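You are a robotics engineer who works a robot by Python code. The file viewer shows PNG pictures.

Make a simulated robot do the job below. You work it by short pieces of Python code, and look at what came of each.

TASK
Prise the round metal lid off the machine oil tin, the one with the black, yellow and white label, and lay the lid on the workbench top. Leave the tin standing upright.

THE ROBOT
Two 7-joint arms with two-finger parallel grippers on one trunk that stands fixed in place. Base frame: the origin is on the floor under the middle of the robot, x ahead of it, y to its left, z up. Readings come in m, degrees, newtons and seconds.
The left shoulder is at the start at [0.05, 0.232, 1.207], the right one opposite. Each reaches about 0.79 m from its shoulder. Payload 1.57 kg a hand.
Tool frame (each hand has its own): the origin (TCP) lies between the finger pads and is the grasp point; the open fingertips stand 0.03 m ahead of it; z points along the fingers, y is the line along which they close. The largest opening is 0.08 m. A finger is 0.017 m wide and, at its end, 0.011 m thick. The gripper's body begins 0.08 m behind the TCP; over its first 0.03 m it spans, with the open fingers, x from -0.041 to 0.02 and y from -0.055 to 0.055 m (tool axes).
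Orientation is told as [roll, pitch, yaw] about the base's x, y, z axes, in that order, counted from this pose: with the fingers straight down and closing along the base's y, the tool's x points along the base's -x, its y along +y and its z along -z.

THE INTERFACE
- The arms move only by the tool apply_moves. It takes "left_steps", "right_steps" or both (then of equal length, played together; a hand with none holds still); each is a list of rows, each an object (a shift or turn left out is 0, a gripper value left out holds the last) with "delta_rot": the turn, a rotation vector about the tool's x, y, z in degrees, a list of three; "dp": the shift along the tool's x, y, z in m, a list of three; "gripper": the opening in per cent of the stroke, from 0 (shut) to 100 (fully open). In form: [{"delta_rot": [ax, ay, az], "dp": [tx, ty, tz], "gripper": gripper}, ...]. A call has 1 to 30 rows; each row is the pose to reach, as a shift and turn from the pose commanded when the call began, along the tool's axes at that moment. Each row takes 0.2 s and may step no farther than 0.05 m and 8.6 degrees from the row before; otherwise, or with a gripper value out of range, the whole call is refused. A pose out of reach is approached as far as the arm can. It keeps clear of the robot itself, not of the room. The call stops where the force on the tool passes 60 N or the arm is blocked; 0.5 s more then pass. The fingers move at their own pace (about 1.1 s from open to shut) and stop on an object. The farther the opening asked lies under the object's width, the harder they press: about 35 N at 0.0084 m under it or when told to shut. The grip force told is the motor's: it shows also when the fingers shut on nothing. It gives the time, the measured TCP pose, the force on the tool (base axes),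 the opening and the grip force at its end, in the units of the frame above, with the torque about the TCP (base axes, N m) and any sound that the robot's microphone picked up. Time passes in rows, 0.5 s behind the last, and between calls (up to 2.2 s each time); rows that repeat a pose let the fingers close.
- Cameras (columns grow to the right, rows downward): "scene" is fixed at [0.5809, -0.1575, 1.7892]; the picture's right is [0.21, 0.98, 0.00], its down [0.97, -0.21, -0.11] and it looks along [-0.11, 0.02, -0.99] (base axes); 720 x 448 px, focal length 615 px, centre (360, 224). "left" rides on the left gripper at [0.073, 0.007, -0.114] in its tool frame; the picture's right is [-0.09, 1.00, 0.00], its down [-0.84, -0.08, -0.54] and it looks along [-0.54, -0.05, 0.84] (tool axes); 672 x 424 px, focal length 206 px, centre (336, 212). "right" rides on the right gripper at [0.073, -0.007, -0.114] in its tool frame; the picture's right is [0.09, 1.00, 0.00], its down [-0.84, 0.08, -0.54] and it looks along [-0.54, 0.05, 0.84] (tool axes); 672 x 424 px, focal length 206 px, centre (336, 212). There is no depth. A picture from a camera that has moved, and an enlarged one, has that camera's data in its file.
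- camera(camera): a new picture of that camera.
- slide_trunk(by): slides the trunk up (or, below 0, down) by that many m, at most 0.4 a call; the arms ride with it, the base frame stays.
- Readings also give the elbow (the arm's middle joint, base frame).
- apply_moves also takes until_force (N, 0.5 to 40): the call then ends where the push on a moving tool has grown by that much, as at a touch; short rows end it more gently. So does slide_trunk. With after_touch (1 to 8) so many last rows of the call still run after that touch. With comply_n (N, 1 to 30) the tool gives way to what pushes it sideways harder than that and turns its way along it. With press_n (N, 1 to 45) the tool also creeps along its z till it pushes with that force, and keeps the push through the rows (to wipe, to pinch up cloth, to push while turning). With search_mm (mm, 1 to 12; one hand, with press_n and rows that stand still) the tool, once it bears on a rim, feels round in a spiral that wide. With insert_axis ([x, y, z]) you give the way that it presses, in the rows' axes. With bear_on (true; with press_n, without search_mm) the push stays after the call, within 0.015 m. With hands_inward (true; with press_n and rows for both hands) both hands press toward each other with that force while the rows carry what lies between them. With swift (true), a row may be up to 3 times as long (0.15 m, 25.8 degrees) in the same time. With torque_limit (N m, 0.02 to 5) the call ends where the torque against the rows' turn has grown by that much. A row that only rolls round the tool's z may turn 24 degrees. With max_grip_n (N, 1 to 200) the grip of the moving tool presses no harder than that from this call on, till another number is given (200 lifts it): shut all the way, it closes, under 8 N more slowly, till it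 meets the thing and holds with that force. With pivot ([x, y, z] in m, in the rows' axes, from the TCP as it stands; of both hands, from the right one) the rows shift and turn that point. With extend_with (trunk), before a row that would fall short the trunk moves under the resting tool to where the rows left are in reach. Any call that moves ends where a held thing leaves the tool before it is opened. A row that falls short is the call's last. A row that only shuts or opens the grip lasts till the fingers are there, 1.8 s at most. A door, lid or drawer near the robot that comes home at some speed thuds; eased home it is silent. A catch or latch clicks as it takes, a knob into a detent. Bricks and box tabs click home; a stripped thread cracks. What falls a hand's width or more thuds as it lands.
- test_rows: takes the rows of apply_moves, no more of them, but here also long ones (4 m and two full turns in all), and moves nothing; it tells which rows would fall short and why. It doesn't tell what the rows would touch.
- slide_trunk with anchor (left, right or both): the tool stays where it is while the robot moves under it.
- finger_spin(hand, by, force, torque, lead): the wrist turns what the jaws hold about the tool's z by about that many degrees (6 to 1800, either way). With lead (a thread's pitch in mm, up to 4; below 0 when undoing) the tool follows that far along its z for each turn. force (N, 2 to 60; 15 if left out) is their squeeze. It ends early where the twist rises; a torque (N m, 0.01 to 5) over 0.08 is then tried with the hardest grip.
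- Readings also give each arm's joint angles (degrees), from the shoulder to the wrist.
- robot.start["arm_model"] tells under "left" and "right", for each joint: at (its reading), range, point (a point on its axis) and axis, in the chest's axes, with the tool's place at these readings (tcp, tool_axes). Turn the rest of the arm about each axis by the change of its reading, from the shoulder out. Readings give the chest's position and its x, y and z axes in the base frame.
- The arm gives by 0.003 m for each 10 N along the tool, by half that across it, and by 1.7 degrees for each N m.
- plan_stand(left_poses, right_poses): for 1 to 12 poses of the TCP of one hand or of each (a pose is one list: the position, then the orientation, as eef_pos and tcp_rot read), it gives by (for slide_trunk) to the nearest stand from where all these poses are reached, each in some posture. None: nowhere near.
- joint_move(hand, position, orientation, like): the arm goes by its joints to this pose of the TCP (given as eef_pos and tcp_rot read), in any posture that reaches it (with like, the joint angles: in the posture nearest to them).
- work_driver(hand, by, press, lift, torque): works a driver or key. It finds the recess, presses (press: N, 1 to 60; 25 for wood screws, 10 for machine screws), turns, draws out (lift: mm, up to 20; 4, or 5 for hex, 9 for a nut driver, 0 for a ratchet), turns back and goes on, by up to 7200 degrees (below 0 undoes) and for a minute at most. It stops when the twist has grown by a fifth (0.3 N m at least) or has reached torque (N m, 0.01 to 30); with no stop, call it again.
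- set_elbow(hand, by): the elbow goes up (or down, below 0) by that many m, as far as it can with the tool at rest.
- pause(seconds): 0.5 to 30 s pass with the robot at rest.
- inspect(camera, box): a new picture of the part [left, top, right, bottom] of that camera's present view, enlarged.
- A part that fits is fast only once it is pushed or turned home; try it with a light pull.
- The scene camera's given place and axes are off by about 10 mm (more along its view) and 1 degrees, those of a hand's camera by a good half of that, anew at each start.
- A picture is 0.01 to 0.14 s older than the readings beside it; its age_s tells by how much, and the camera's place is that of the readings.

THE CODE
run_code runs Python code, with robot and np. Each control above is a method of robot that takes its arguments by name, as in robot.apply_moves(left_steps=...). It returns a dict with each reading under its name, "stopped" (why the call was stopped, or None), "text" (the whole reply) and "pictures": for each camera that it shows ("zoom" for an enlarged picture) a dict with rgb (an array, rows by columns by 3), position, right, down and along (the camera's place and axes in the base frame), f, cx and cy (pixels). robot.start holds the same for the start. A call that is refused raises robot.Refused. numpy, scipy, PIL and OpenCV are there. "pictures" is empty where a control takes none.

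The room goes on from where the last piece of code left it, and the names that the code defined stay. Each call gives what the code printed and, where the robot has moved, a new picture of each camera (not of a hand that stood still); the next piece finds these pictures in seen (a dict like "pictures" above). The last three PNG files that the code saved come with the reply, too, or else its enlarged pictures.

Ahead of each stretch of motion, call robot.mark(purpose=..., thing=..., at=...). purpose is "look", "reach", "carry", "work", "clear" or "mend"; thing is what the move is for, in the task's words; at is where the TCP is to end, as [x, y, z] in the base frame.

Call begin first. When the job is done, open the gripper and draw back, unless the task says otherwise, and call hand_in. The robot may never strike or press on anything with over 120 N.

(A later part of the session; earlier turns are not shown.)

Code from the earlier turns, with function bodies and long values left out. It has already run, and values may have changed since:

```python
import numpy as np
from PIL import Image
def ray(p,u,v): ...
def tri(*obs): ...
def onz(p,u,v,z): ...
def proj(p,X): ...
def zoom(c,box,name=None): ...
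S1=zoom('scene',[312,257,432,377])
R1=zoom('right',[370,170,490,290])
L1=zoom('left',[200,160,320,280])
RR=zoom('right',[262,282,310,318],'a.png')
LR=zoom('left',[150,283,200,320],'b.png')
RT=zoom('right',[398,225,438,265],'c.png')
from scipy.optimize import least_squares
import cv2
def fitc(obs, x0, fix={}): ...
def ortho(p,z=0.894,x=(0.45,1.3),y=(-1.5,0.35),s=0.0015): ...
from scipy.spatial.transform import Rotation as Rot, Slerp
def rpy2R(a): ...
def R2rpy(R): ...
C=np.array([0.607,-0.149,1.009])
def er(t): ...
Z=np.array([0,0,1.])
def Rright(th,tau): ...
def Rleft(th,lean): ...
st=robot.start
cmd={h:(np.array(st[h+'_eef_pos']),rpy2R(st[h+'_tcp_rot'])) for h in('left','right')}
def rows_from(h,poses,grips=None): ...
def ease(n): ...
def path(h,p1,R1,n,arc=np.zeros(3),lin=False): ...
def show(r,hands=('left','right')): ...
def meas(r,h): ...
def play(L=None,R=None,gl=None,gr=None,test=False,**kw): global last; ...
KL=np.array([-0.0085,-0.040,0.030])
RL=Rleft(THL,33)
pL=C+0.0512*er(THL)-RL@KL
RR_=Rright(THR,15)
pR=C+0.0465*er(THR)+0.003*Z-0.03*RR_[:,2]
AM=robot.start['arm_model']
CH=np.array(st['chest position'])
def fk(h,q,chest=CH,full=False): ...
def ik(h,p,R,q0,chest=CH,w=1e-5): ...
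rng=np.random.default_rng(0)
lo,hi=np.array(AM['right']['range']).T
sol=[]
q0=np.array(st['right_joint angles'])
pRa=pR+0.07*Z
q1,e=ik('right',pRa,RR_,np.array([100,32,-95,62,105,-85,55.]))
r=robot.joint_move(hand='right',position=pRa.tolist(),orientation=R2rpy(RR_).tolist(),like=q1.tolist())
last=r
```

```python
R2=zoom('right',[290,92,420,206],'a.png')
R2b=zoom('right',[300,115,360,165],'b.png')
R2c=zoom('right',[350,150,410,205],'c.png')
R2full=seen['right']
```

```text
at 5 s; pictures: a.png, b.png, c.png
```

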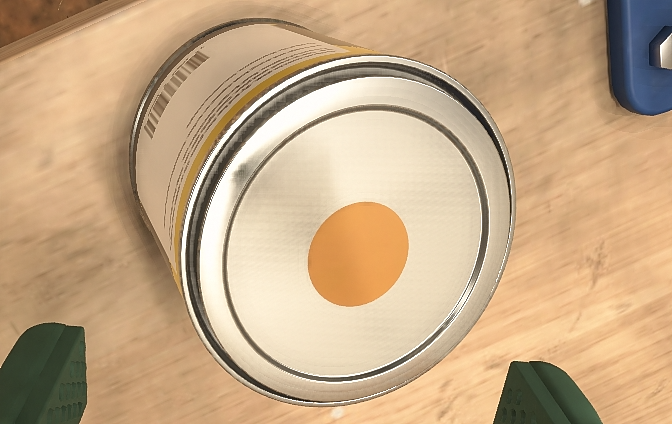

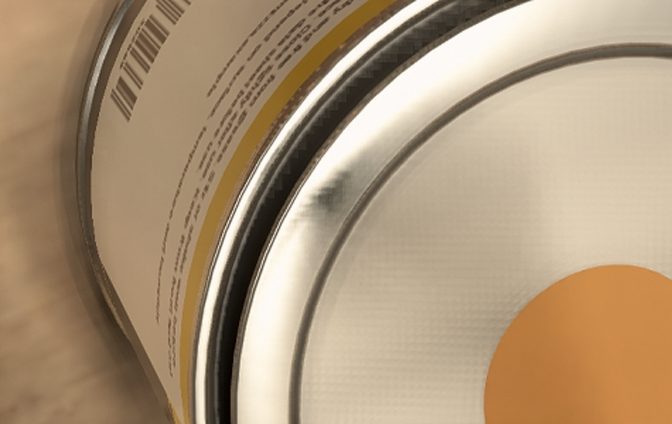

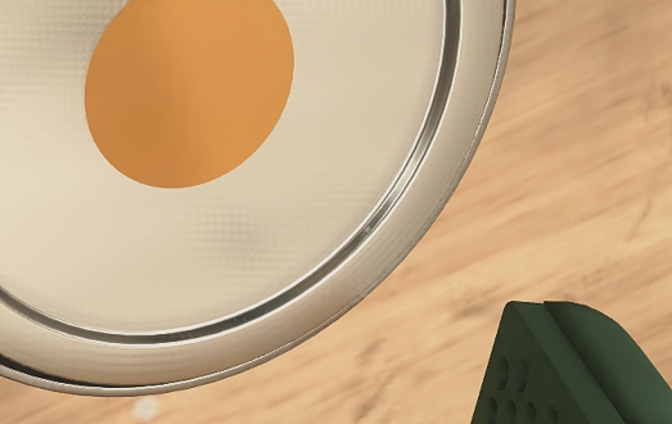

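```python
def dotpts(p,n=60):
    im=p['rgb'].astype(float);m=((im[...,0]-im[...,2])/(im[...,0]+1)>0.42)&(im[...,0]>120)
    m=cv2.morphologyEx(m.astype(np.uint8),cv2.MORPH_OPEN,np.ones((5,5)))
    cs,_=cv2.findContours(m,cv2.RETR_EXTERNAL,cv2.CHAIN_APPROX_NONE)
    c0=proj(p,C+0.004*Z)
    c=[c for c in cs if cv2.pointPolygonTest(c,(float(c0[0]),float(c0[1])),False)>0][0][:,0,:].astype(float)+0.5
    mu=c.mean(0);c=c+0.5*(c-mu)/np.linalg.norm(c-mu,axis=1)[:,None]
    return c[::max(1,len(c)//n)]
dS=dotpts(S1);dR=dotpts(R2)
for zz in(1.010,1.014,1.018):
    print(zz,fitc([(S1,dS)],[.6,-.15,zz,.016],{2:zz})[0],fitc([(R2,dR)],[.6,-.15,zz,.016],{2:zz})[0])
def polar(p,c,z,r0=0.036,r1=0.060,nr=480,na=1080):
    a=np.radians(np.linspace(-180,180,na));rr=np.linspace(r1,r0,nr)
    X=np.stack([c[0]+rr[:,None]*np.cos(a),c[1]+rr[:,None]*np.sin(a),np.full((nr,na),z)],-1)
    uv=(proj(p,X)-0.5).astype(np.float32)
    im=cv2.remap(p['rgb'],uv[...,0],uv[...,1],cv2.INTER_CUBIC)
    for mm in range(int(r0*1000),int(r1*1000)+1,2):
        y=int((r1-mm/1000)/(r1-r0)*(nr-1));cv2.line(im,(0,y),(12,y),(255,0,0),1);cv2.putText(im,str(mm),(14,y+4),0,0.4,(255,0,0),1)
    for an in range(-180,180,30):
        x=int((an+180)/360*(na-1));cv2.putText(im,str(an),(x,12),0,0.4,(0,0,255),1)
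    return im
cS=fitc([(S1,dS)],[.6,-.15,1.014,.016],{2:1.014})[0];cR=fitc([(R2,dR)],[.6,-.15,1.014,.016],{2:1.014})[0]
Image.fromarray(polar(S1,cS,1.014)).save('a.png');Image.fromarray(polar(R2,cR,1.014)).save('b.png')
print(R2['position'])
```

```text
1.01 [ 0.6115 -0.1493  1.01    0.0154] [ 0.6095 -0.1479  1.01    0.0163]
1.014 [ 0.6113 -0.1493  1.014   0.0153] [ 0.6075 -0.1489  1.014   0.016 ]
1.018 [ 0.6112 -0.1494  1.018   0.0152] [ 0.6054 -0.1499  1.018   0.0157]
[ 0.5031 -0.2006  1.22  ]
at 5 s; pictures: a.png, b.png
```

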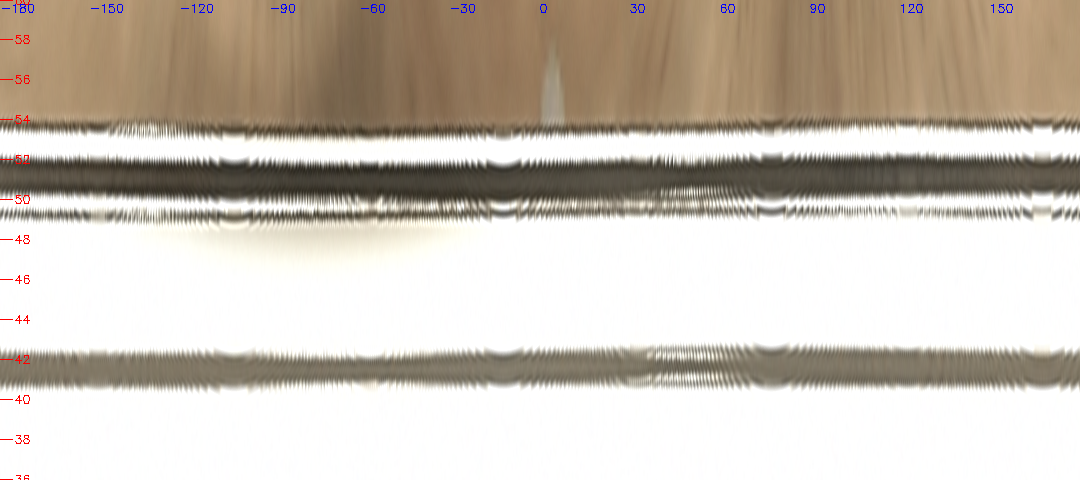

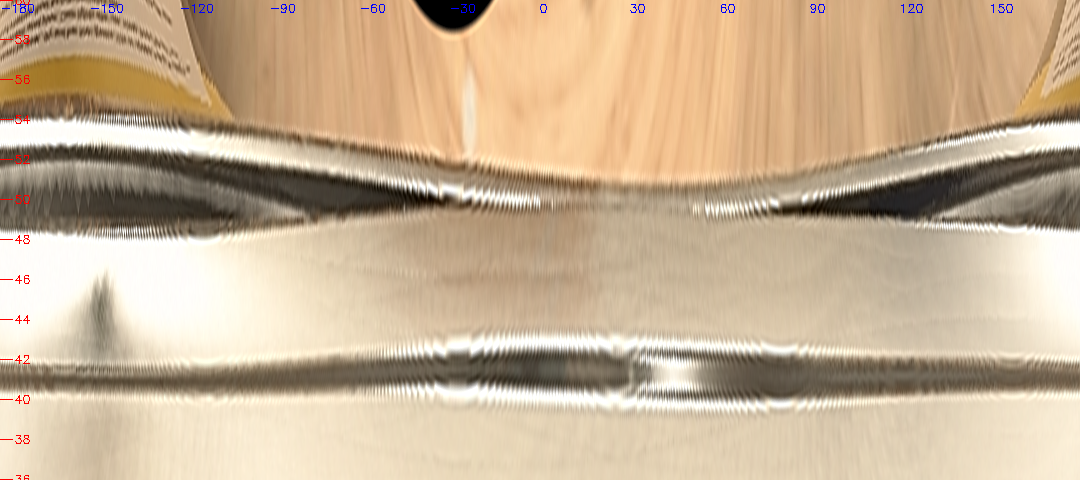

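```python
FL1=zoom('left',[252,183,302,228],'a.png')
FL2=zoom('left',[378,172,428,217],'b.png')
FT1=zoom('right',[255,170,305,215]);FT2=zoom('right',[388,178,438,223])
def tool2w(r,h,X):
    p,R=meas(r,h);return p+R@np.array(X)
for nm,pic,h,sy in(('FT1',FT1,'right',-1),('FT2',FT2,'right',1),('FL1',FL1,'left',-1),('FL2',FL2,'left',1)):
    print(nm,[np.round(proj(pic,tool2w(last,h,[sx*0.0085,sy*0.04,0.03])),1) for sx in(1,-1)])
Image.fromarray(np.hstack([FT1['rgb'],FT2['rgb']])).save('c.png')
```

```text
FT1 [array([398.3,  46.2]), array([405.8, 234.2])]
FT2 [array([131. ,  56.1]), array([ 84.2, 234.9])]
FL1 [array([412.3,  20.5]), array([457.1, 199.6])]
FL2 [array([217.6,  38.2]), array([207.5, 226.6])]
at 5 s; pictures: a.png, b.png, c.png
```

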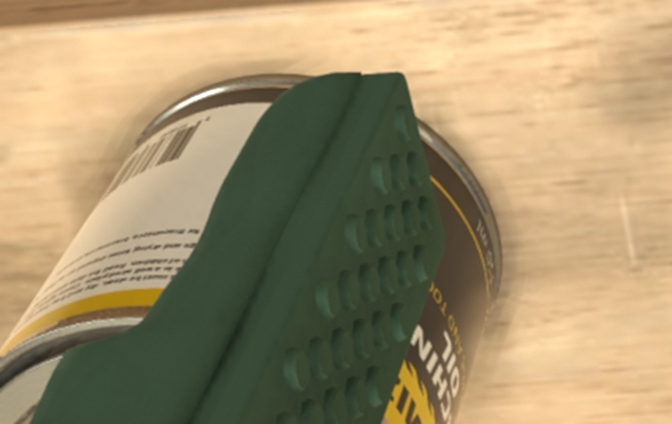

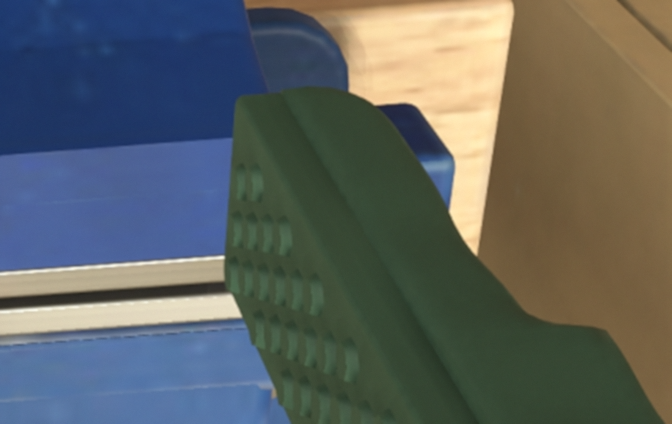

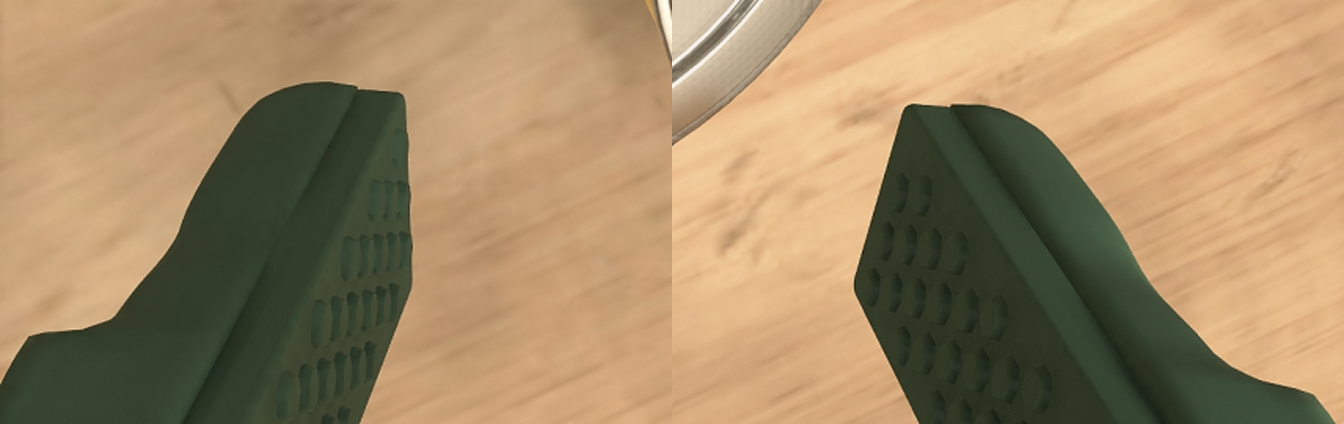

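```python
R2s=zoom('right',[400,55,480,125],'a.png')
S2s=zoom('scene',[455,255,615,360],'b.png')
R2t=zoom('right',[270,195,370,275],'c.png')
```

```text
at 5 s; pictures: a.png, b.png, c.png
```

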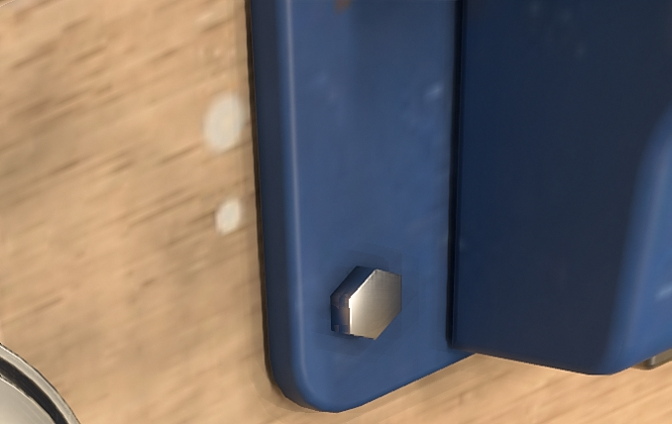

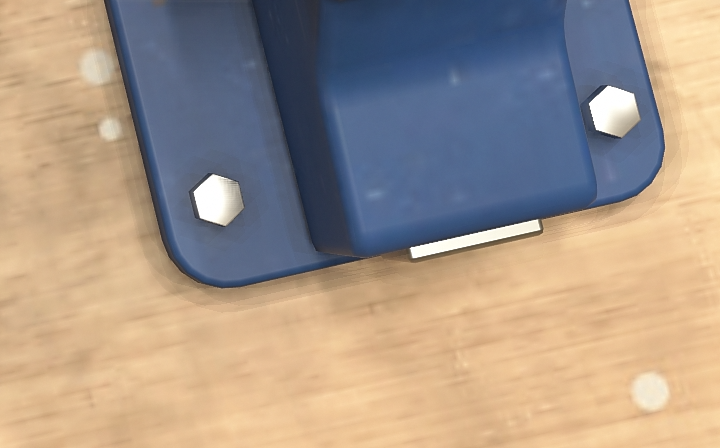

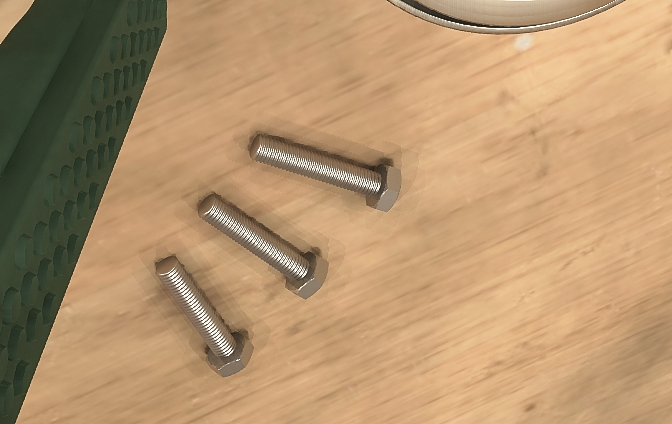

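```python
L2s=zoom('left',[315,180,415,260],'a.png')
S2t=zoom('scene',[280,400,360,448],'b.png')
L2t=zoom('left',[228,195,308,262],'c.png')
```

```text
at 5 s; pictures: a.png, b.png, c.png
```

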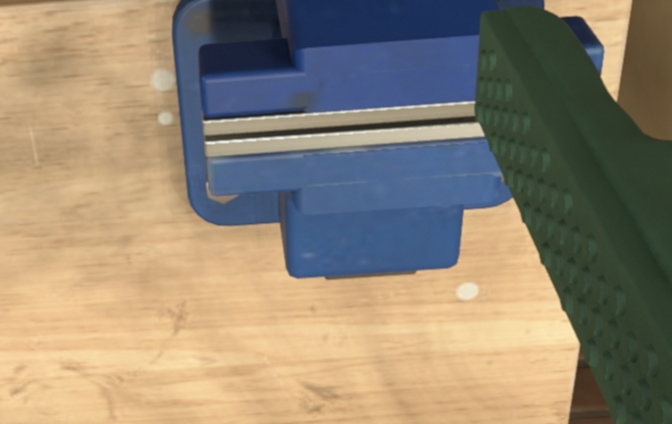

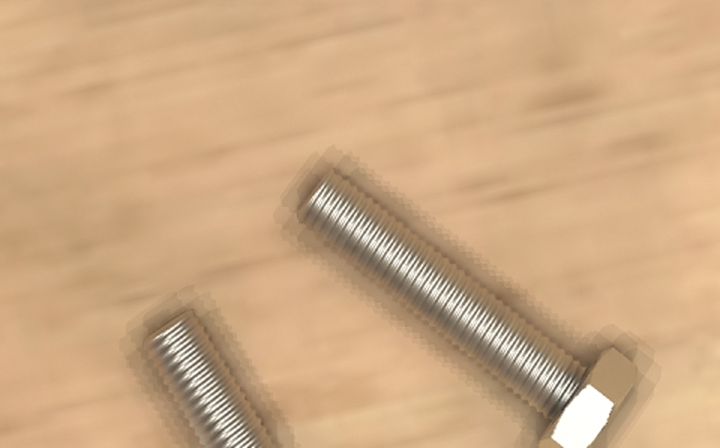

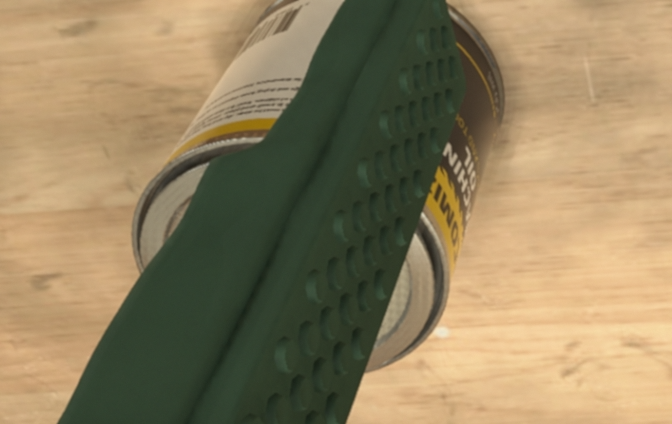

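```python
def adj(p,d):
    B=np.stack([p['right'],p['down'],p['along']],1).astype(float)
    B2=B@Rot.from_rotvec(d[3:6]).as_matrix()
    q=dict(p);q['position']=np.array(p['position'])+B@d[:3];q['right'],q['down'],q['along']=B2.T
    return q
CI={'scene':0,'right':1,'left':2}
pts={'s1':[('right',R1,221,295),('left',L1,423,309),('right',R2t,523,42),('right',RT,121,299)],
 's2':[('right',R1,502,135),('left',L1,590,124),('right',R2s,224,123),('scene',S2s,97,68),('left',L2s,162,79.5)],
 's3':[('right',R1,489,160),('left',L1,593,150),('right',R2s,229,215),('scene',S2s,110,128.5),('left',L2s,165,118.5)],
 's4':[('right',R1,602,298),('scene',S2s,650,392),('left',L2s,467.5,291)],
 'bolt':[('right',R1,520,209),('right',R2s,375,304),('scene',S2s,218,200)],
 'b1':[('scene',S2t,314,192),('right',R2t,256,147),('right',R1,98,280)],
 'red':[('right',RR,303,270),('left',LR,355,270)]}
names=list(pts)
fing=[('right',FT1,[.0082,-.0399,.03],404,92),('right',FT1,[-.0082,-.0399,.03],412,288),('right',FT2,[.0082,.0399,.03],234,103),('right',FT2,[-.0082,.0399,.03],182,290),
      ('left',FL1,[.0082,-.0401,.03],403,72),('left',FL1,[-.0082,-.0401,.03],444,250),('left',FL2,[.0082,.0401,.03],237,96),('left',FL2,[-.0082,.0401,.03],225,275)]
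fing=[(h,p,tool2w(last,h,X),u,v) for h,p,X,u,v in fing]
# circles: name -> (dz from dot plane, list of (cam,pic,pts)); radius is free
circ={'dot':(0.,[('scene',S1,dS[::6]),('right',R2,dR[::6])]),
      'rim':(-0.0037,[('scene',S1,[(198,224),(520,224),(359,61),(359,386)]),
                      ('right',RT,[(200,290),(240,340),(300,378),(370,395)]),
                      ('left',L2t,[(132,235),(138,268),(372,370),(420,345),(446,300)]),
                      ('right',R2c,[(130,396),(280,356),(400,270),(490,120),(20,380)])])}
def unpack(x):
    return x[:18].reshape(3,6),x[18:18+3*len(names)].reshape(-1,3),x[18+3*len(names):]
def resid(x):
    D,P,c=unpack(x);out=[]
    for i,s in enumerate((1.,.6,.6)):
        out+=list(D[i,:3]/(s*np.array([.008,.008,.015])))+list(D[i,3:]/(s*np.radians(1)))
    for n,X in zip(names,P):
        for h,p,u,v in pts[n]:
            sc=p['f']/(615 if h=='scene' else 205.6)*0.35
            out+=list((proj(adj(p,D[CI[h]]),X)-[u,v])/sc)
    out+=[(P[i,2]-P[0,2])/0.0003 for i in(1,2,3)]
    for h,p,X,u,v in fing: out+=list((proj(adj(p,D[CI[h]]),X)-[u,v])/4)
    for k,(n,(dz,obs)) in enumerate(circ.items()):
        for h,p,uv in obs:
            q=adj(p,D[CI[h]])
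            for u,v in uv:
                X=onz(q,u,v,c[2]+dz);out.append((np.hypot(*(X[:2]-c[:2]))-c[3+k])/(0.0008 if p is RT or p is L2t else 0.0005))
    return np.array(out)
x0=np.r_[np.zeros(18),np.concatenate([tri(*[o[1:] for o in pts[n]])[0] for n in names]),0.607,-0.149,1.012,0.016,0.053]
s=least_squares(resid,x0,x_scale=0.005);D,P,c=unpack(s.x)
print(np.round(D[:,:3]*1000,1),np.round(np.degrees(D[:,3:]),2));print(dict(zip(names,np.round(P,4).tolist())));print(np.round(c,4),np.sqrt(np.mean(s.fun**2)))
print(np.round(s.fun,1))
print(np.round(np.sqrt(np.diag(np.linalg.inv(s.jac.T@s.jac)))[-5:]*1000,2))
```

```text
[[ 7.5 -8.2 20.1]
 [-4.3 -5.7 14.9]
 [-1.1 -5.6  4.1]] [[-0.78 -0.52  0.61]
 [-0.09  0.1   0.49]
 [-0.39  0.33 -0.25]]
{'s1': [0.7525, -0.1539, 0.8774], 's2': [0.5858, 0.0071, 0.8774], 's3': [0.6069, 0.0067, 0.8775], 's4': [0.7314, 0.1616, 0.8774], 'bolt': [0.6367, 0.0328, 0.8969], 'b1': [0.7383, -0.2594, 0.8854], 'red': [0.839, -0.4607, 0.9996]}
[ 0.6111 -0.1499  0.9995  0.0156  0.0537] 0.6185247571485961
[ 0.9 -1.   1.3 -0.8 -0.5  0.6 -0.9 -1.2  1.7 -0.2  0.2  0.8 -0.2 -1.2
  0.5 -0.6  0.6 -0.4 -0.  -0.9  0.6 -0.3  0.4  0.4 -0.8 -0.1  0.5  0.2
  0.9  0.2  0.3 -0.2 -1.   0.  -0.2  0.6 -0.1  0.   0.2 -0.6  0.4 -0.2
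 -0.4  0.6  0.  -0.2  0.1 -0.1  0.2 -0.  -0.5 -0.   0.3  2.  -1.2 -1.2
  0.3  0.2  0.4 -0.2 -0.1  0.3 -0.5 -0.   0.  -0.3  0.   0.3 -0.3  0.1
 -0.  -0.   0.3  0.2  0.5  0.3 -0.4 -0.3 -0.5 -0.3  0.2  0.5 -0.8 -0.
 -0.3 -0.2  0.7 -0.5 -0.7 -1.  -0.4 -0.5 -0.4 -0.9 -0.7 -1.  -1.2 -0.6
  1.1  0.8  0.8  0.7  0.8  0.9  0.5  0.4  0.4  0.6  0.5  0.6 -0.1  0.2
 -0.  -0.   0.8 -0.3 -0.1 -0.2 -0.5 -0.4 -0.3  0.2 -0.3 -0.2  0.4  1.8
 -0.3 -1.1]
[0.68 0.48 1.3  0.13 0.29]
at 5 s; pictures: none, as the robot has not moved
```

```python
DC={'scene':D[0].copy(),'right':D[1].copy(),'left':D[2].copy()}
def cz(cam,box,name=None): return adj(zoom(cam,box,name),DC[cam])
C=np.array([0.6111,-0.1499,0.9967]);ZB=0.8775
THL,THR,TAU=-144,-115,16
RL=Rleft(THL,33);pL=C+0.0505*er(THL)-RL@KL
RR_=Rright(THR,TAU);OP=0.028
KR=np.array([0,-OP/2,0.03])
pR=C+0.0495*er(THR)+0.0012*Z-RR_@KR
pLa=pL+0.016*Z+0.002*er(THL);pRa=pR+0.016*Z+0.002*er(THR)
Lp=path('left',pLa,RL,11,arc=[0,0,0.025]);Rp=path('right',pRa,RR_,11)
print(pL,pR)
print(play(Lp+[(pL-0.01*Z,RL)],Rp+[(pR,RR_)],test=True)['text'])
ql,e=ik('left',pL,RL,np.array(last['left_joint angles']));print(np.round(ql),e)
for p,R in Lp: print(np.round(p,3),np.round(p+R@[0,0.05,0.03],3),np.round(p+R@[0,-0.05,0.03],3))
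```

```text
[ 0.53404575 -0.14422071  1.00007456] [ 0.59237317 -0.19005982  1.03059677]
every row is in reach
[  84.   -2.  -88.   67. -105.   58.  -73.] 3.9048736614412726e-06
[0.412 0.03  1.233] [0.412 0.079 1.202] [ 0.413 -0.021  1.204]
[0.419 0.019 1.225] [0.417 0.068 1.193] [ 0.422 -0.032  1.198]
[0.431 0.002 1.212] [0.427 0.049 1.177] [ 0.437 -0.05   1.187]
[ 0.446 -0.019  1.192] [0.439 0.025 1.154] [ 0.456 -0.072  1.171]
[ 0.462 -0.043  1.166] [ 0.453 -0.003  1.125] [ 0.478 -0.097  1.149]
[ 0.48  -0.069  1.135] [ 0.468 -0.033  1.09 ] [ 0.5   -0.122  1.122]
[ 0.497 -0.093  1.101] [ 0.484 -0.062  1.053] [ 0.522 -0.145  1.093]
[ 0.511 -0.115  1.068] [ 0.497 -0.087  1.019] [ 0.54  -0.165  1.065]
[ 0.523 -0.131  1.041] [ 0.508 -0.107  0.99 ] [ 0.555 -0.18   1.04 ]
[ 0.53  -0.142  1.023] [ 0.515 -0.12   0.97 ] [ 0.564 -0.189  1.024]
[ 0.532 -0.145  1.016] [ 0.517 -0.125  0.964] [ 0.567 -0.193  1.018]
at 5 s; pictures: scene
```

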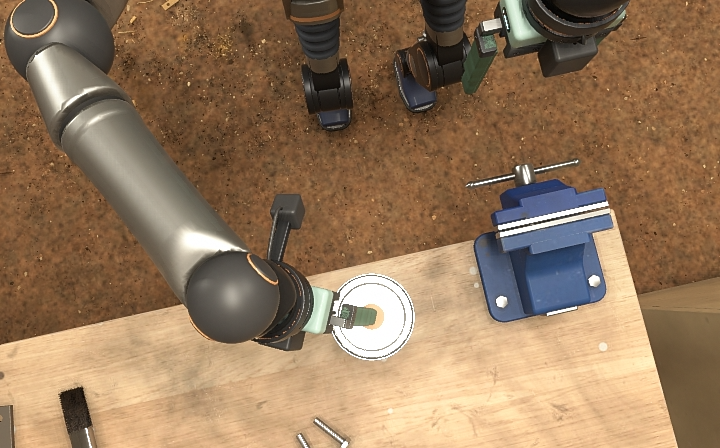

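```python
robot.mark(purpose='reach',thing='rim and lid of the machine oil tin',at=pLa.tolist())
r=play(Lp,Rp,gr=np.linspace(90,35,6).tolist()+[35]*5);show(r)
print(pLa,R2rpy(RL),pRa,R2rpy(RR_))
```

```text
stopped: None t 7.2
left [0.5314, -0.1435, 1.0165] [-32.9, 0.0, 36.0] F [-0.5, 0.0, -0.2] T [0.0, -0.04, 0.02] open 0.0802 0.1
right [0.5917, -0.1913, 1.0459] [15.7, 0.2, -25.0] F [0.1, 1.1, 0.8] T [-0.03, 0.0, 0.0] open 0.0284 0.1
[ 0.53242771 -0.14539628  1.01607456] [-3.30000000e+01  1.27222187e-14  3.60000000e+01] [ 0.59152793 -0.19187243  1.04659677] [ 16.   0. -25.]
at 7 s; pictures: scene, right, left
```

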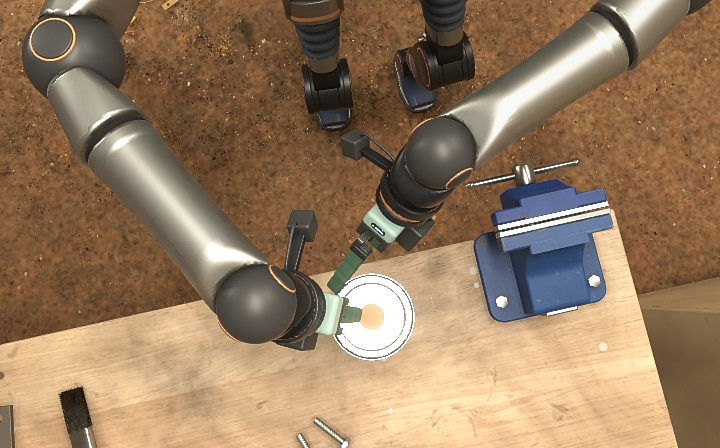

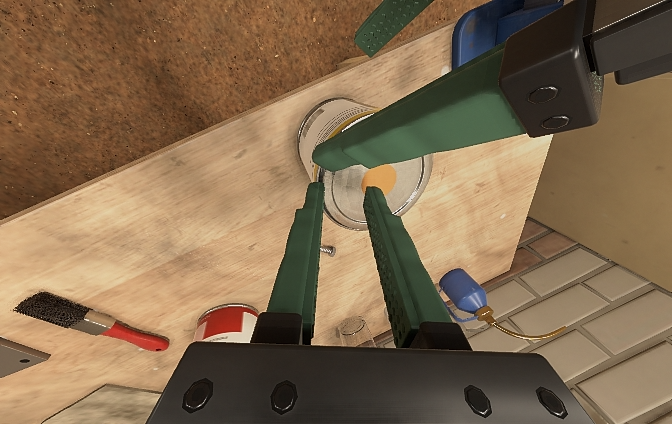

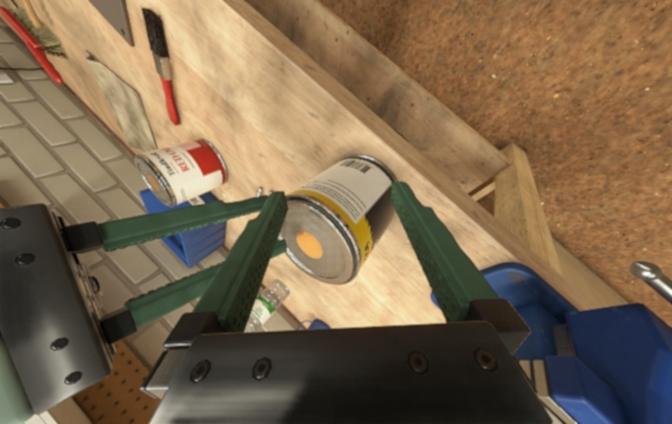

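```python
def overlay(p,name,C_,extra=()):
    im=p['rgb'].copy();a=np.radians(np.arange(0,360,4))
    for rad,dz,col in((0.0537,-0.001,(255,0,0)),(0.0493,0.0038,(0,0,255)),(0.0156,0.0028,(0,255,0))):
        uv=proj(p,C_+np.stack([rad*np.cos(a),rad*np.sin(a),dz+0*a],1))
        for u,v in uv:
            if 0<=u<im.shape[1] and 0<=v<im.shape[0]: cv2.circle(im,(int(u),int(v)),1,col,-1)
    for X in extra:
        u,v=proj(p,X);cv2.circle(im,(int(u),int(v)),2,(255,0,255),-1)
    Image.fromarray(np.vstack([p['rgb'],im])).save(name)
def tips(r):
    return [tool2w(r,h,[sx*0.0082,sy*r[h+'_opening']/2,0.03]) for h in('left','right') for sx in(1,-1) for sy in(1,-1)]
R3=cz('right',[295,105,445,235]);L3=cz('left',[255,165,385,290]);L3b=cz('left',[270,180,345,240])
overlay(R3,'a.png',C,tips(last));overlay(L3,'b.png',C,tips(last));overlay(L3b,'c.png',C,tips(last))
```

```text
at 7 s; pictures: a.png, b.png, c.png
```

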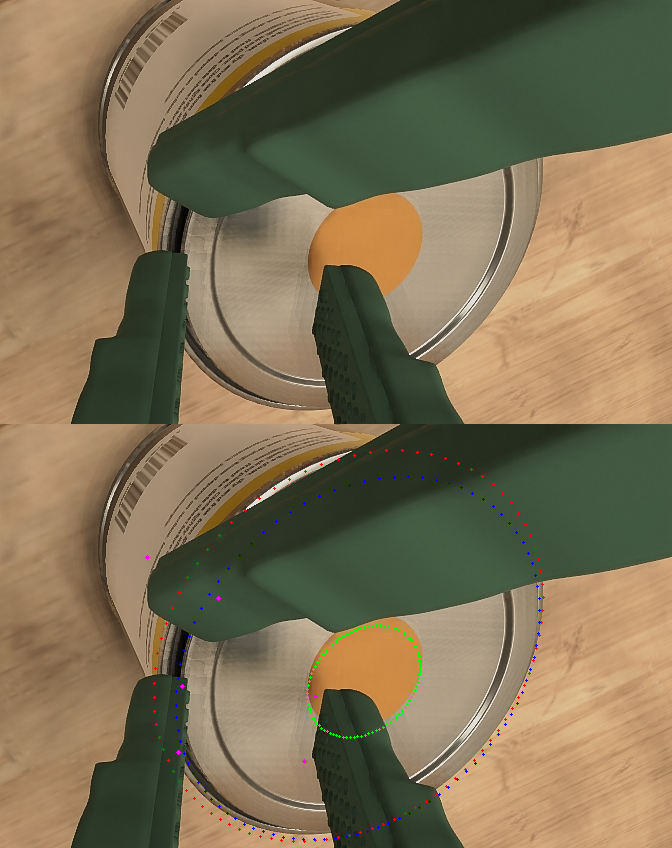

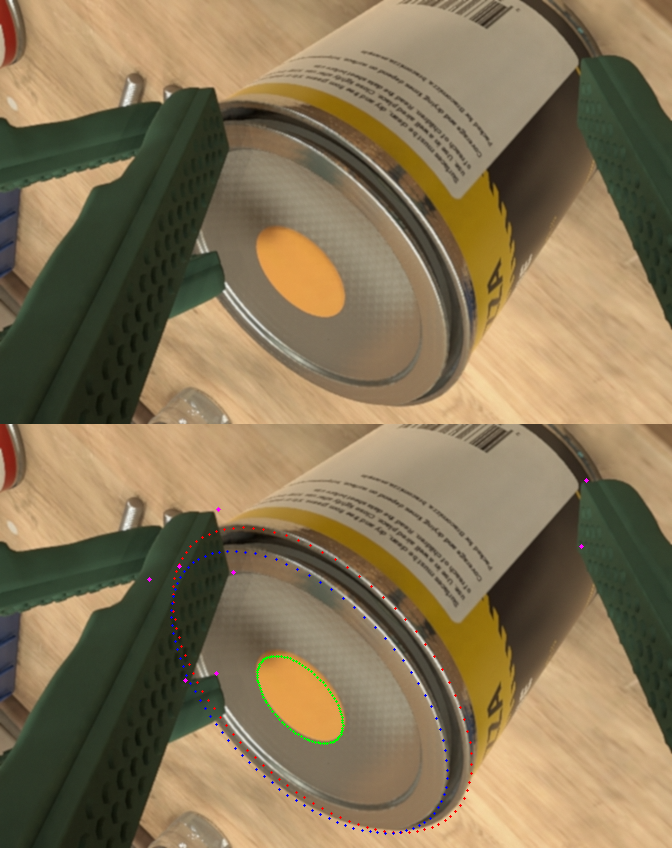

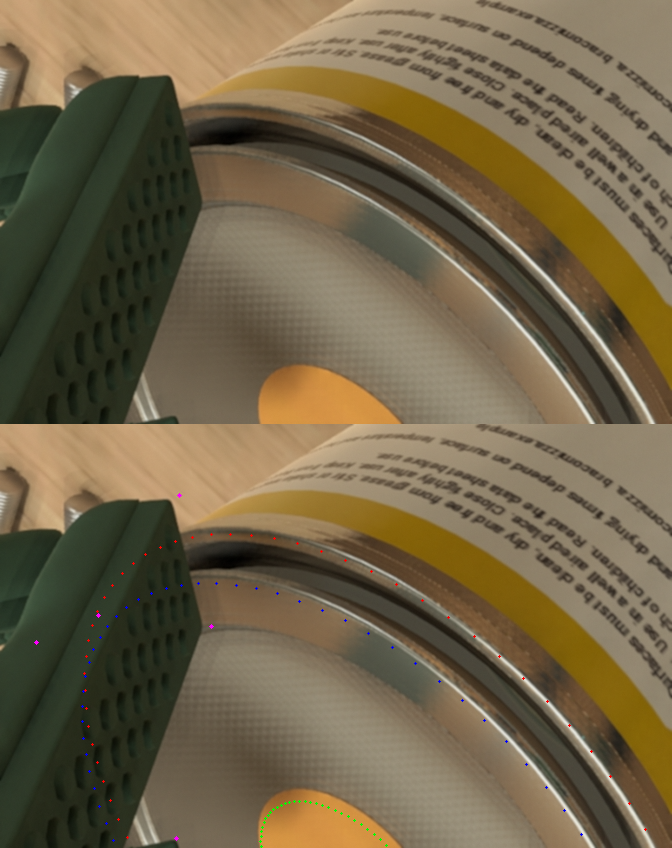

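```python
rr=robot.inspect(camera='right',box=[295,105,445,235]);print([k for k in rr]);print(rr['text'])
def camB(p): return np.stack([p['right'],p['down'],p['along']],1).astype(float)
MOUNT={}
for h in('left','right'):
    p,R=meas(st,h);q=st['pictures'][h];MOUNT[h]=(R.T@(np.array(q['position'])-p),R.T@camB(q));print(h,np.round(MOUNT[h][0],4),np.round(MOUNT[h][1],4))
def toolfromcam(h,q):
    U,_,V=np.linalg.svd(camB(q)@MOUNT[h][1].T);R=U@V
    return np.array(q['position'])-R@MOUNT[h][0],R
for h in('left','right'):
    q=zoom(h,[295,105,445,235]);p,R=toolfromcam(h,q);print(h,np.round(p,4),np.round(R2rpy(R),2),last[h+'_eef_pos'],last[h+'_tcp_rot'])
p,R=toolfromcam('right',R2);print('R2',p,R2rpy(R)); p,R=toolfromcam('right',R2full);print('R2full',p,R2rpy(R)); p,R=toolfromcam('right',FT1);print('FT1',p,R2rpy(R))
```

```text
['stopped', 'text', '3.26 times; it has an f, cx and cy of its own', 'pictures']
3.26 times; it has an f, cx and cy of its own
left [ 0.0726  0.0052 -0.1136] [[-0.0936 -0.8371 -0.5388]
 [ 0.9956 -0.0787 -0.0507]
 [-0.     -0.5413  0.8408]]
right [ 0.0731 -0.0058 -0.1152] [[ 0.0918 -0.8377 -0.5383]
 [ 0.9958  0.078   0.0484]
 [ 0.0015 -0.5405  0.8414]]
left [ 0.5319 -0.1439  1.0173] [-32.9    0.07  36.06] [0.5314, -0.1435, 1.0165] [-32.9, 0.0, 36.0]
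right [ 0.5907 -0.192   1.0448] [ 15.77   0.07 -24.97] [0.5917, -0.1913, 1.0459] [15.7, 0.2, -25.0]
R2 [ 0.58432597 -0.19936649  1.11023156] [ 15.07591882   0.03290103 -25.09271066]
R2full [ 0.58432597 -0.19936649  1.11023156] [ 15.07591882   0.03290103 -25.09271066]
FT1 [ 0.58432597 -0.19936649  1.11023156] [ 15.07591882   0.03290103 -25.09271066]
at 7 s; pictures: 052_zoom.png, 053_zoom.png, 054_zoom.png
```

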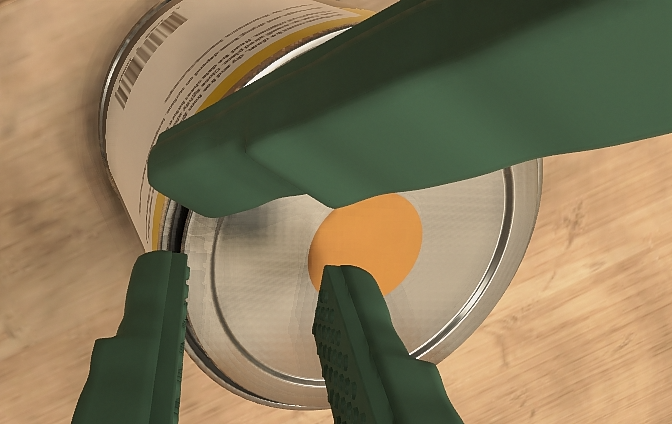

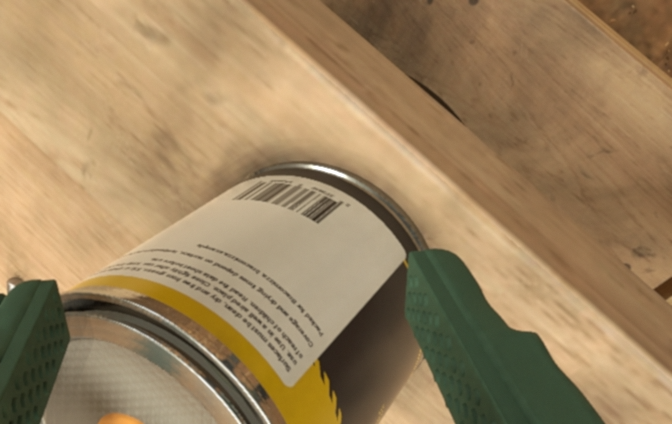

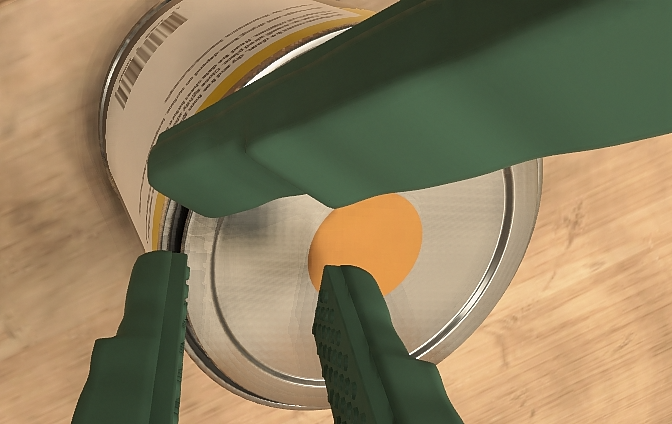

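```python
NOMB={'left':np.array([[-0.0936,-0.8371,-0.5388],[0.9956,-0.0787,-0.0507],[0,-0.5413,0.8408]])}
NOMB['right']=np.array([[0.0927,-0.8373,-0.5386],[0.9957,0.0783,0.0497],[0,-0.541,0.841]])
TM={}
for h in('left','right'):
    U,_,V=np.linalg.svd(NOMB[h]);B=U@V@Rot.from_rotvec(DC[h][3:]).as_matrix()
    F=[f for f in [('right',FT1,[.0082,-.0399,.03],404,92),('right',FT1,[-.0082,-.0399,.03],412,288),('right',FT2,[.0082,.0399,.03],234,103),('right',FT2,[-.0082,.0399,.03],182,290),
      ('left',FL1,[.0082,-.0401,.03],403,72),('left',FL1,[-.0082,-.0401,.03],444,250),('left',FL2,[.0082,.0401,.03],237,96),('left',FL2,[-.0082,.0401,.03],225,275)] if f[0]==h]
    def rs(t): return np.concatenate([proj(dict(f[1],position=t,right=B[:,0],down=B[:,1],along=B[:,2]),f[2])-f[3:] for f in F])
    s=least_squares(rs,[0.073,0,-0.114],x_scale=0.01);TM[h]=(s.x,B);print(h,np.round(s.x,4),np.round(s.fun,1))
def hp(h,q,pose=None):
    p,R=pose or cmd[h];t,B=TM[h];B=R@B
    return dict(q,position=p+R@t,right=B[:,0],down=B[:,1],along=B[:,2])
def hz(h,box,name=None,pose=None): return hp(h,zoom(h,box,name),pose)
def htips(h,op,pose=None):
    p,R=pose or cmd[h];return [p+R@[sx*0.0082,sy*op/2,0.03] for sx in(1,-1) for sy in(1,-1)]
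R3=hp('right',R3);L3=hp('left',L3);L3b=hp('left',L3b)
R2h=hp('right',R2,(np.array([0.5841,-0.1982,1.111]),Rright(-115,15)))
R3a=hz('right',[305,160,385,235],'a.png');R3b=hz('right',[370,140,440,225],'b.png');L3c=hz('left',[285,225,375,290],'c.png')
```

```text
left [ 0.0751  0.0043 -0.107 ] [-1.5  1.   1.6 -2.6  0.3 -1.2 -0.3  2.8]
right [ 0.0682 -0.0126 -0.0993] [-0.5  1.   0.4  2.3  1.1 -1.7 -1.1 -1.7]
at 7 s; pictures: a.png, b.png, c.png
```

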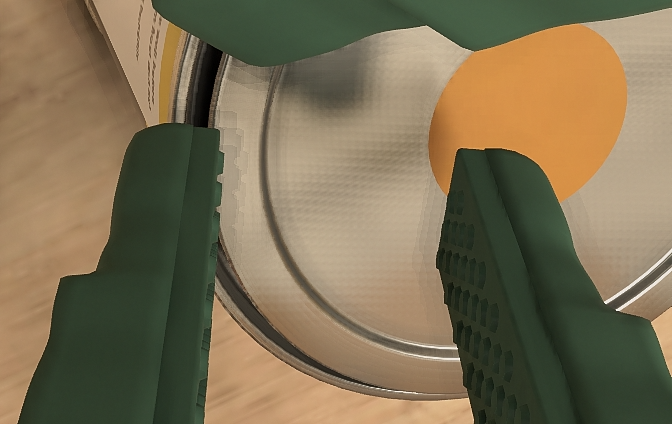

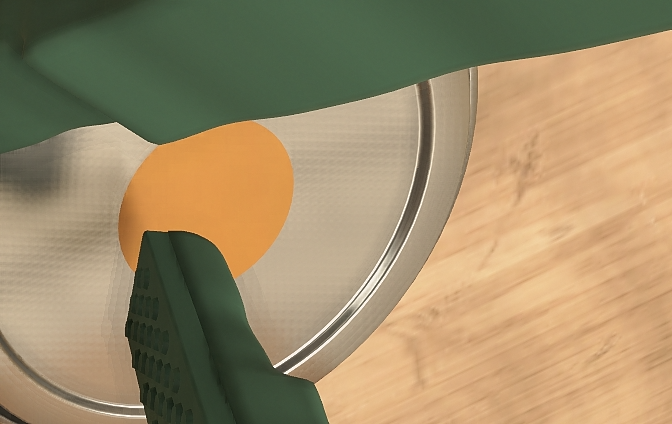

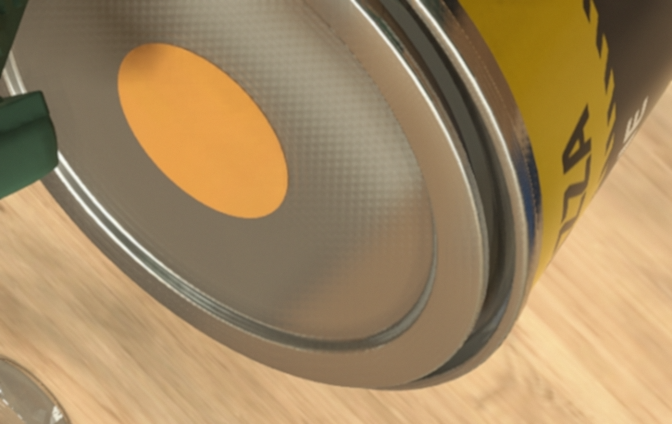

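```python
def fitC(sets,C0):
    def rs(c):
        out=[]
        for p,rad,dz,uv in sets:
            for u,v in uv:
                X=onz(p,u,v,c[2]+dz);out.append(np.hypot(*(X[:2]-c[:2]))-rad)
        return np.array(out)*1000
    s=least_squares(rs,C0,x_scale=0.001);print(np.round(s.x,4),np.round(s.fun,1));return s.x
CR=fitC([(R3a,0.0413,0.0034,[(276,75),(268,110),(265,160),(275,215),(300,270),(340,315),(395,345),(440,352),(640,283)]),
 (R3b,0.0413,0.0034,[(424,90),(424,150),(407,220),(370,290),(320,345),(290,367),(130,411),(70,395),(20,355)]),
 (R3b,0.016,0.0028,[(119,220),(132,175),(155,148),(265,125),(293,175),(282,230),(245,272),(130,262)]),
 (R3a,0.0497,0.0033,[(211,110),(216,75),(222,250),(245,295),(290,345),(350,380)]),
 (R3a,0.0537,-0.001,[(235,308),(290,362),(360,392),(430,400)])],C)
CL=fitC([(L3c,0.0413,0.0034,[(62,165),(130,240),(200,295),(280,335),(350,344),(400,330),(428,290)]),
 (L3c,0.016,0.0028,[(118,85),(130,52),(160,43),(205,60),(255,105),(285,165),(280,205),(250,218),(200,203),(150,160)]),
 (L3c,0.0497,0.0036,[(120,258),(200,325),(290,368),(380,387),(440,368),(478,315),(487,250)]),
 (L3b,0.0497,0.003,[(215,145),(300,153),(400,192),(500,272)]),
 (L3c,0.0537,-0.001,[(420,389),(480,365),(517,315)])],C)
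overlay(R3,'a.png',CR,htips('right',0.0284));overlay(L3,'b.png',CL,htips('left',0.0802))
Image.fromarray(np.vstack([polar(L3,CL,CL[2]+0.0028,0.036,0.064,420),polar(R3,CR,CR[2]+0.0028,0.036,0.064,420)])).save('c.png')
print(L3['position']-CL,R3['position']-CR)
```

```text
[ 0.6122 -0.1503  0.9949] [ 0.4  0.3 -0.  -0.5 -0.6 -0.3  0.1 -0.1 -0.7 -0.4 -0.7 -0.4  0.4  0.9
  0.9  0.1 -0.3 -0.9  0.3  0.8  0.6  0.3 -0.2  0.1  0.1 -0.2 -0.1  0.2
  0.  -0.   0.1  0.4 -1.  -0.   0.5  0.9]
[ 0.6104 -0.1525  0.9948] [ 0.1 -0.5 -0.4  0.1 -0.   0.3 -0.1  0.3 -0.2 -0.3 -0.6 -0.7 -0.4  0.2
  0.7  1.4  1.6 -1.7 -0.4 -0.8  0.1 -0.2 -0.6 -0.5 -0.8  0.3  1.7  1.5
  1.1  0.2 -0.5]
[-0.17512458  0.01301557  0.10871736] [-0.09909268 -0.04858897  0.14372162]
at 7 s; pictures: a.png, b.png, c.png
```

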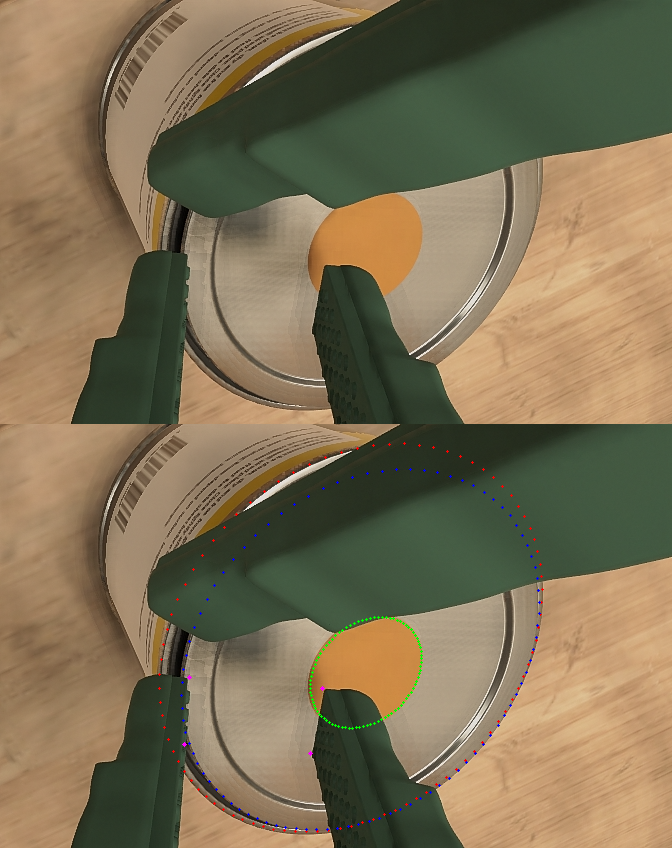

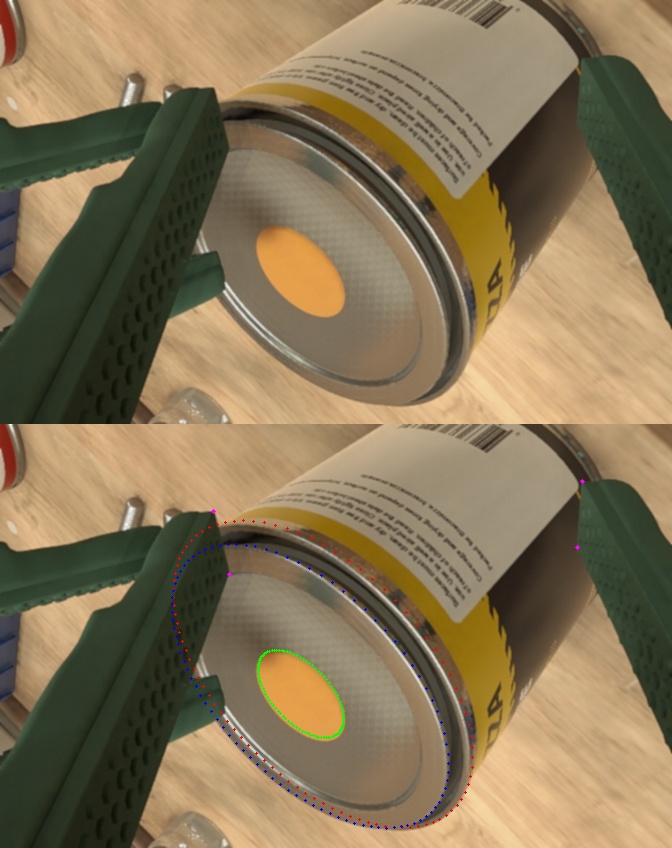

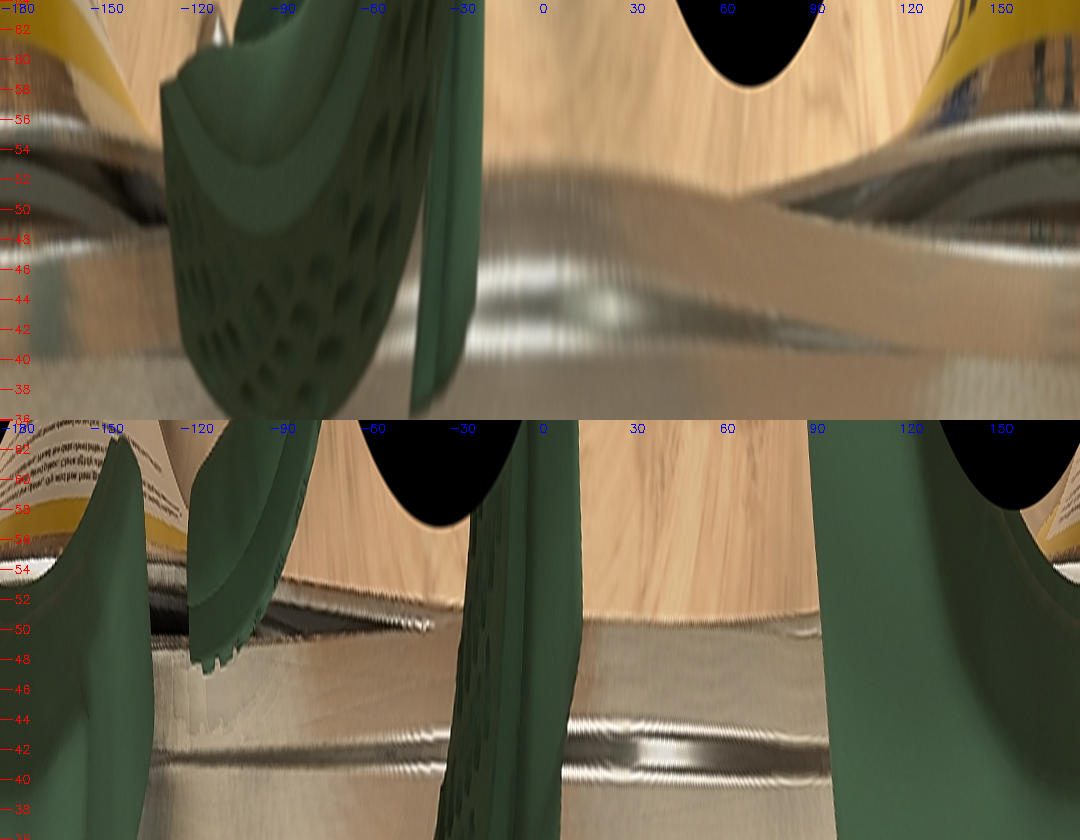

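```python
KL=np.array([-0.0083,-0.0401,0.030])
pL=CL+0.0508*er(THL)-RL@KL
KR=np.array([0,-0.0142,0.03])
pR=CR+0.0505*er(THR)+0.0012*Z-RR_@KR
pL0=cmd['left'][0];pR0=cmd['right'][0]
Lp=[(pL+dz*Z,RL) for dz in(0.014,0.010,0.007,0.005,0.0035,0.002,0.001,0,-0.001,-0.002,-0.003)]
Rp=[(pR+dz*Z,RR_) for dz in(0.015,0.012,0.009,0.007,0.006,0.006,0.006,0.006,0.006,0.006,0.006)]
robot.mark(purpose='reach',thing='rim of the machine oil tin',at=pL.tolist())
r=play(Lp,Rp,until_force=2.5);show(r);print(r['text'][:400]);print(pL,pR)
```

```text
stopped: None t 9.8
left [0.5322, -0.1485, 0.9954] [-32.9, 0.0, 36.0] F [0.0, 0.5, 0.1] T [0.01, 0.02, -0.01] open 0.0802 0.2
right [0.5938, -0.1924, 1.035] [15.7, 0.2, -25.0] F [-0.1, 0.1, 0.2] T [0.0, 0.0, 0.03] open 0.0284 0.0
t: 9.8
left_eef_pos: [0.5322, -0.1485, 0.9954]
left_tcp_rot: [-32.9, 0.0, 36.0]
left_wrist_force: [0.0, 0.5, 0.1]
left_wrist_torque: [0.01, 0.02, -0.01]
left_opening: 0.0802
left_grip_force: 0.2
left_joint angles: [89.0, -2.2, -95.8, 66.4, -98.4, 52.7, -71.7]
left_elbow: [0.3418, 0.2026, 1.1976]
right_eef_pos: [0.5938, -0.1924, 1.035]
right_tcp_rot: [15.7, 0.2, -25.0]
right_wrist_force: [-0.1, 0.1
[ 0.53320287 -0.14679698  0.99807071] [ 0.59308557 -0.19114711  1.02881333]
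at 10 s; pictures: scene, right, left
```

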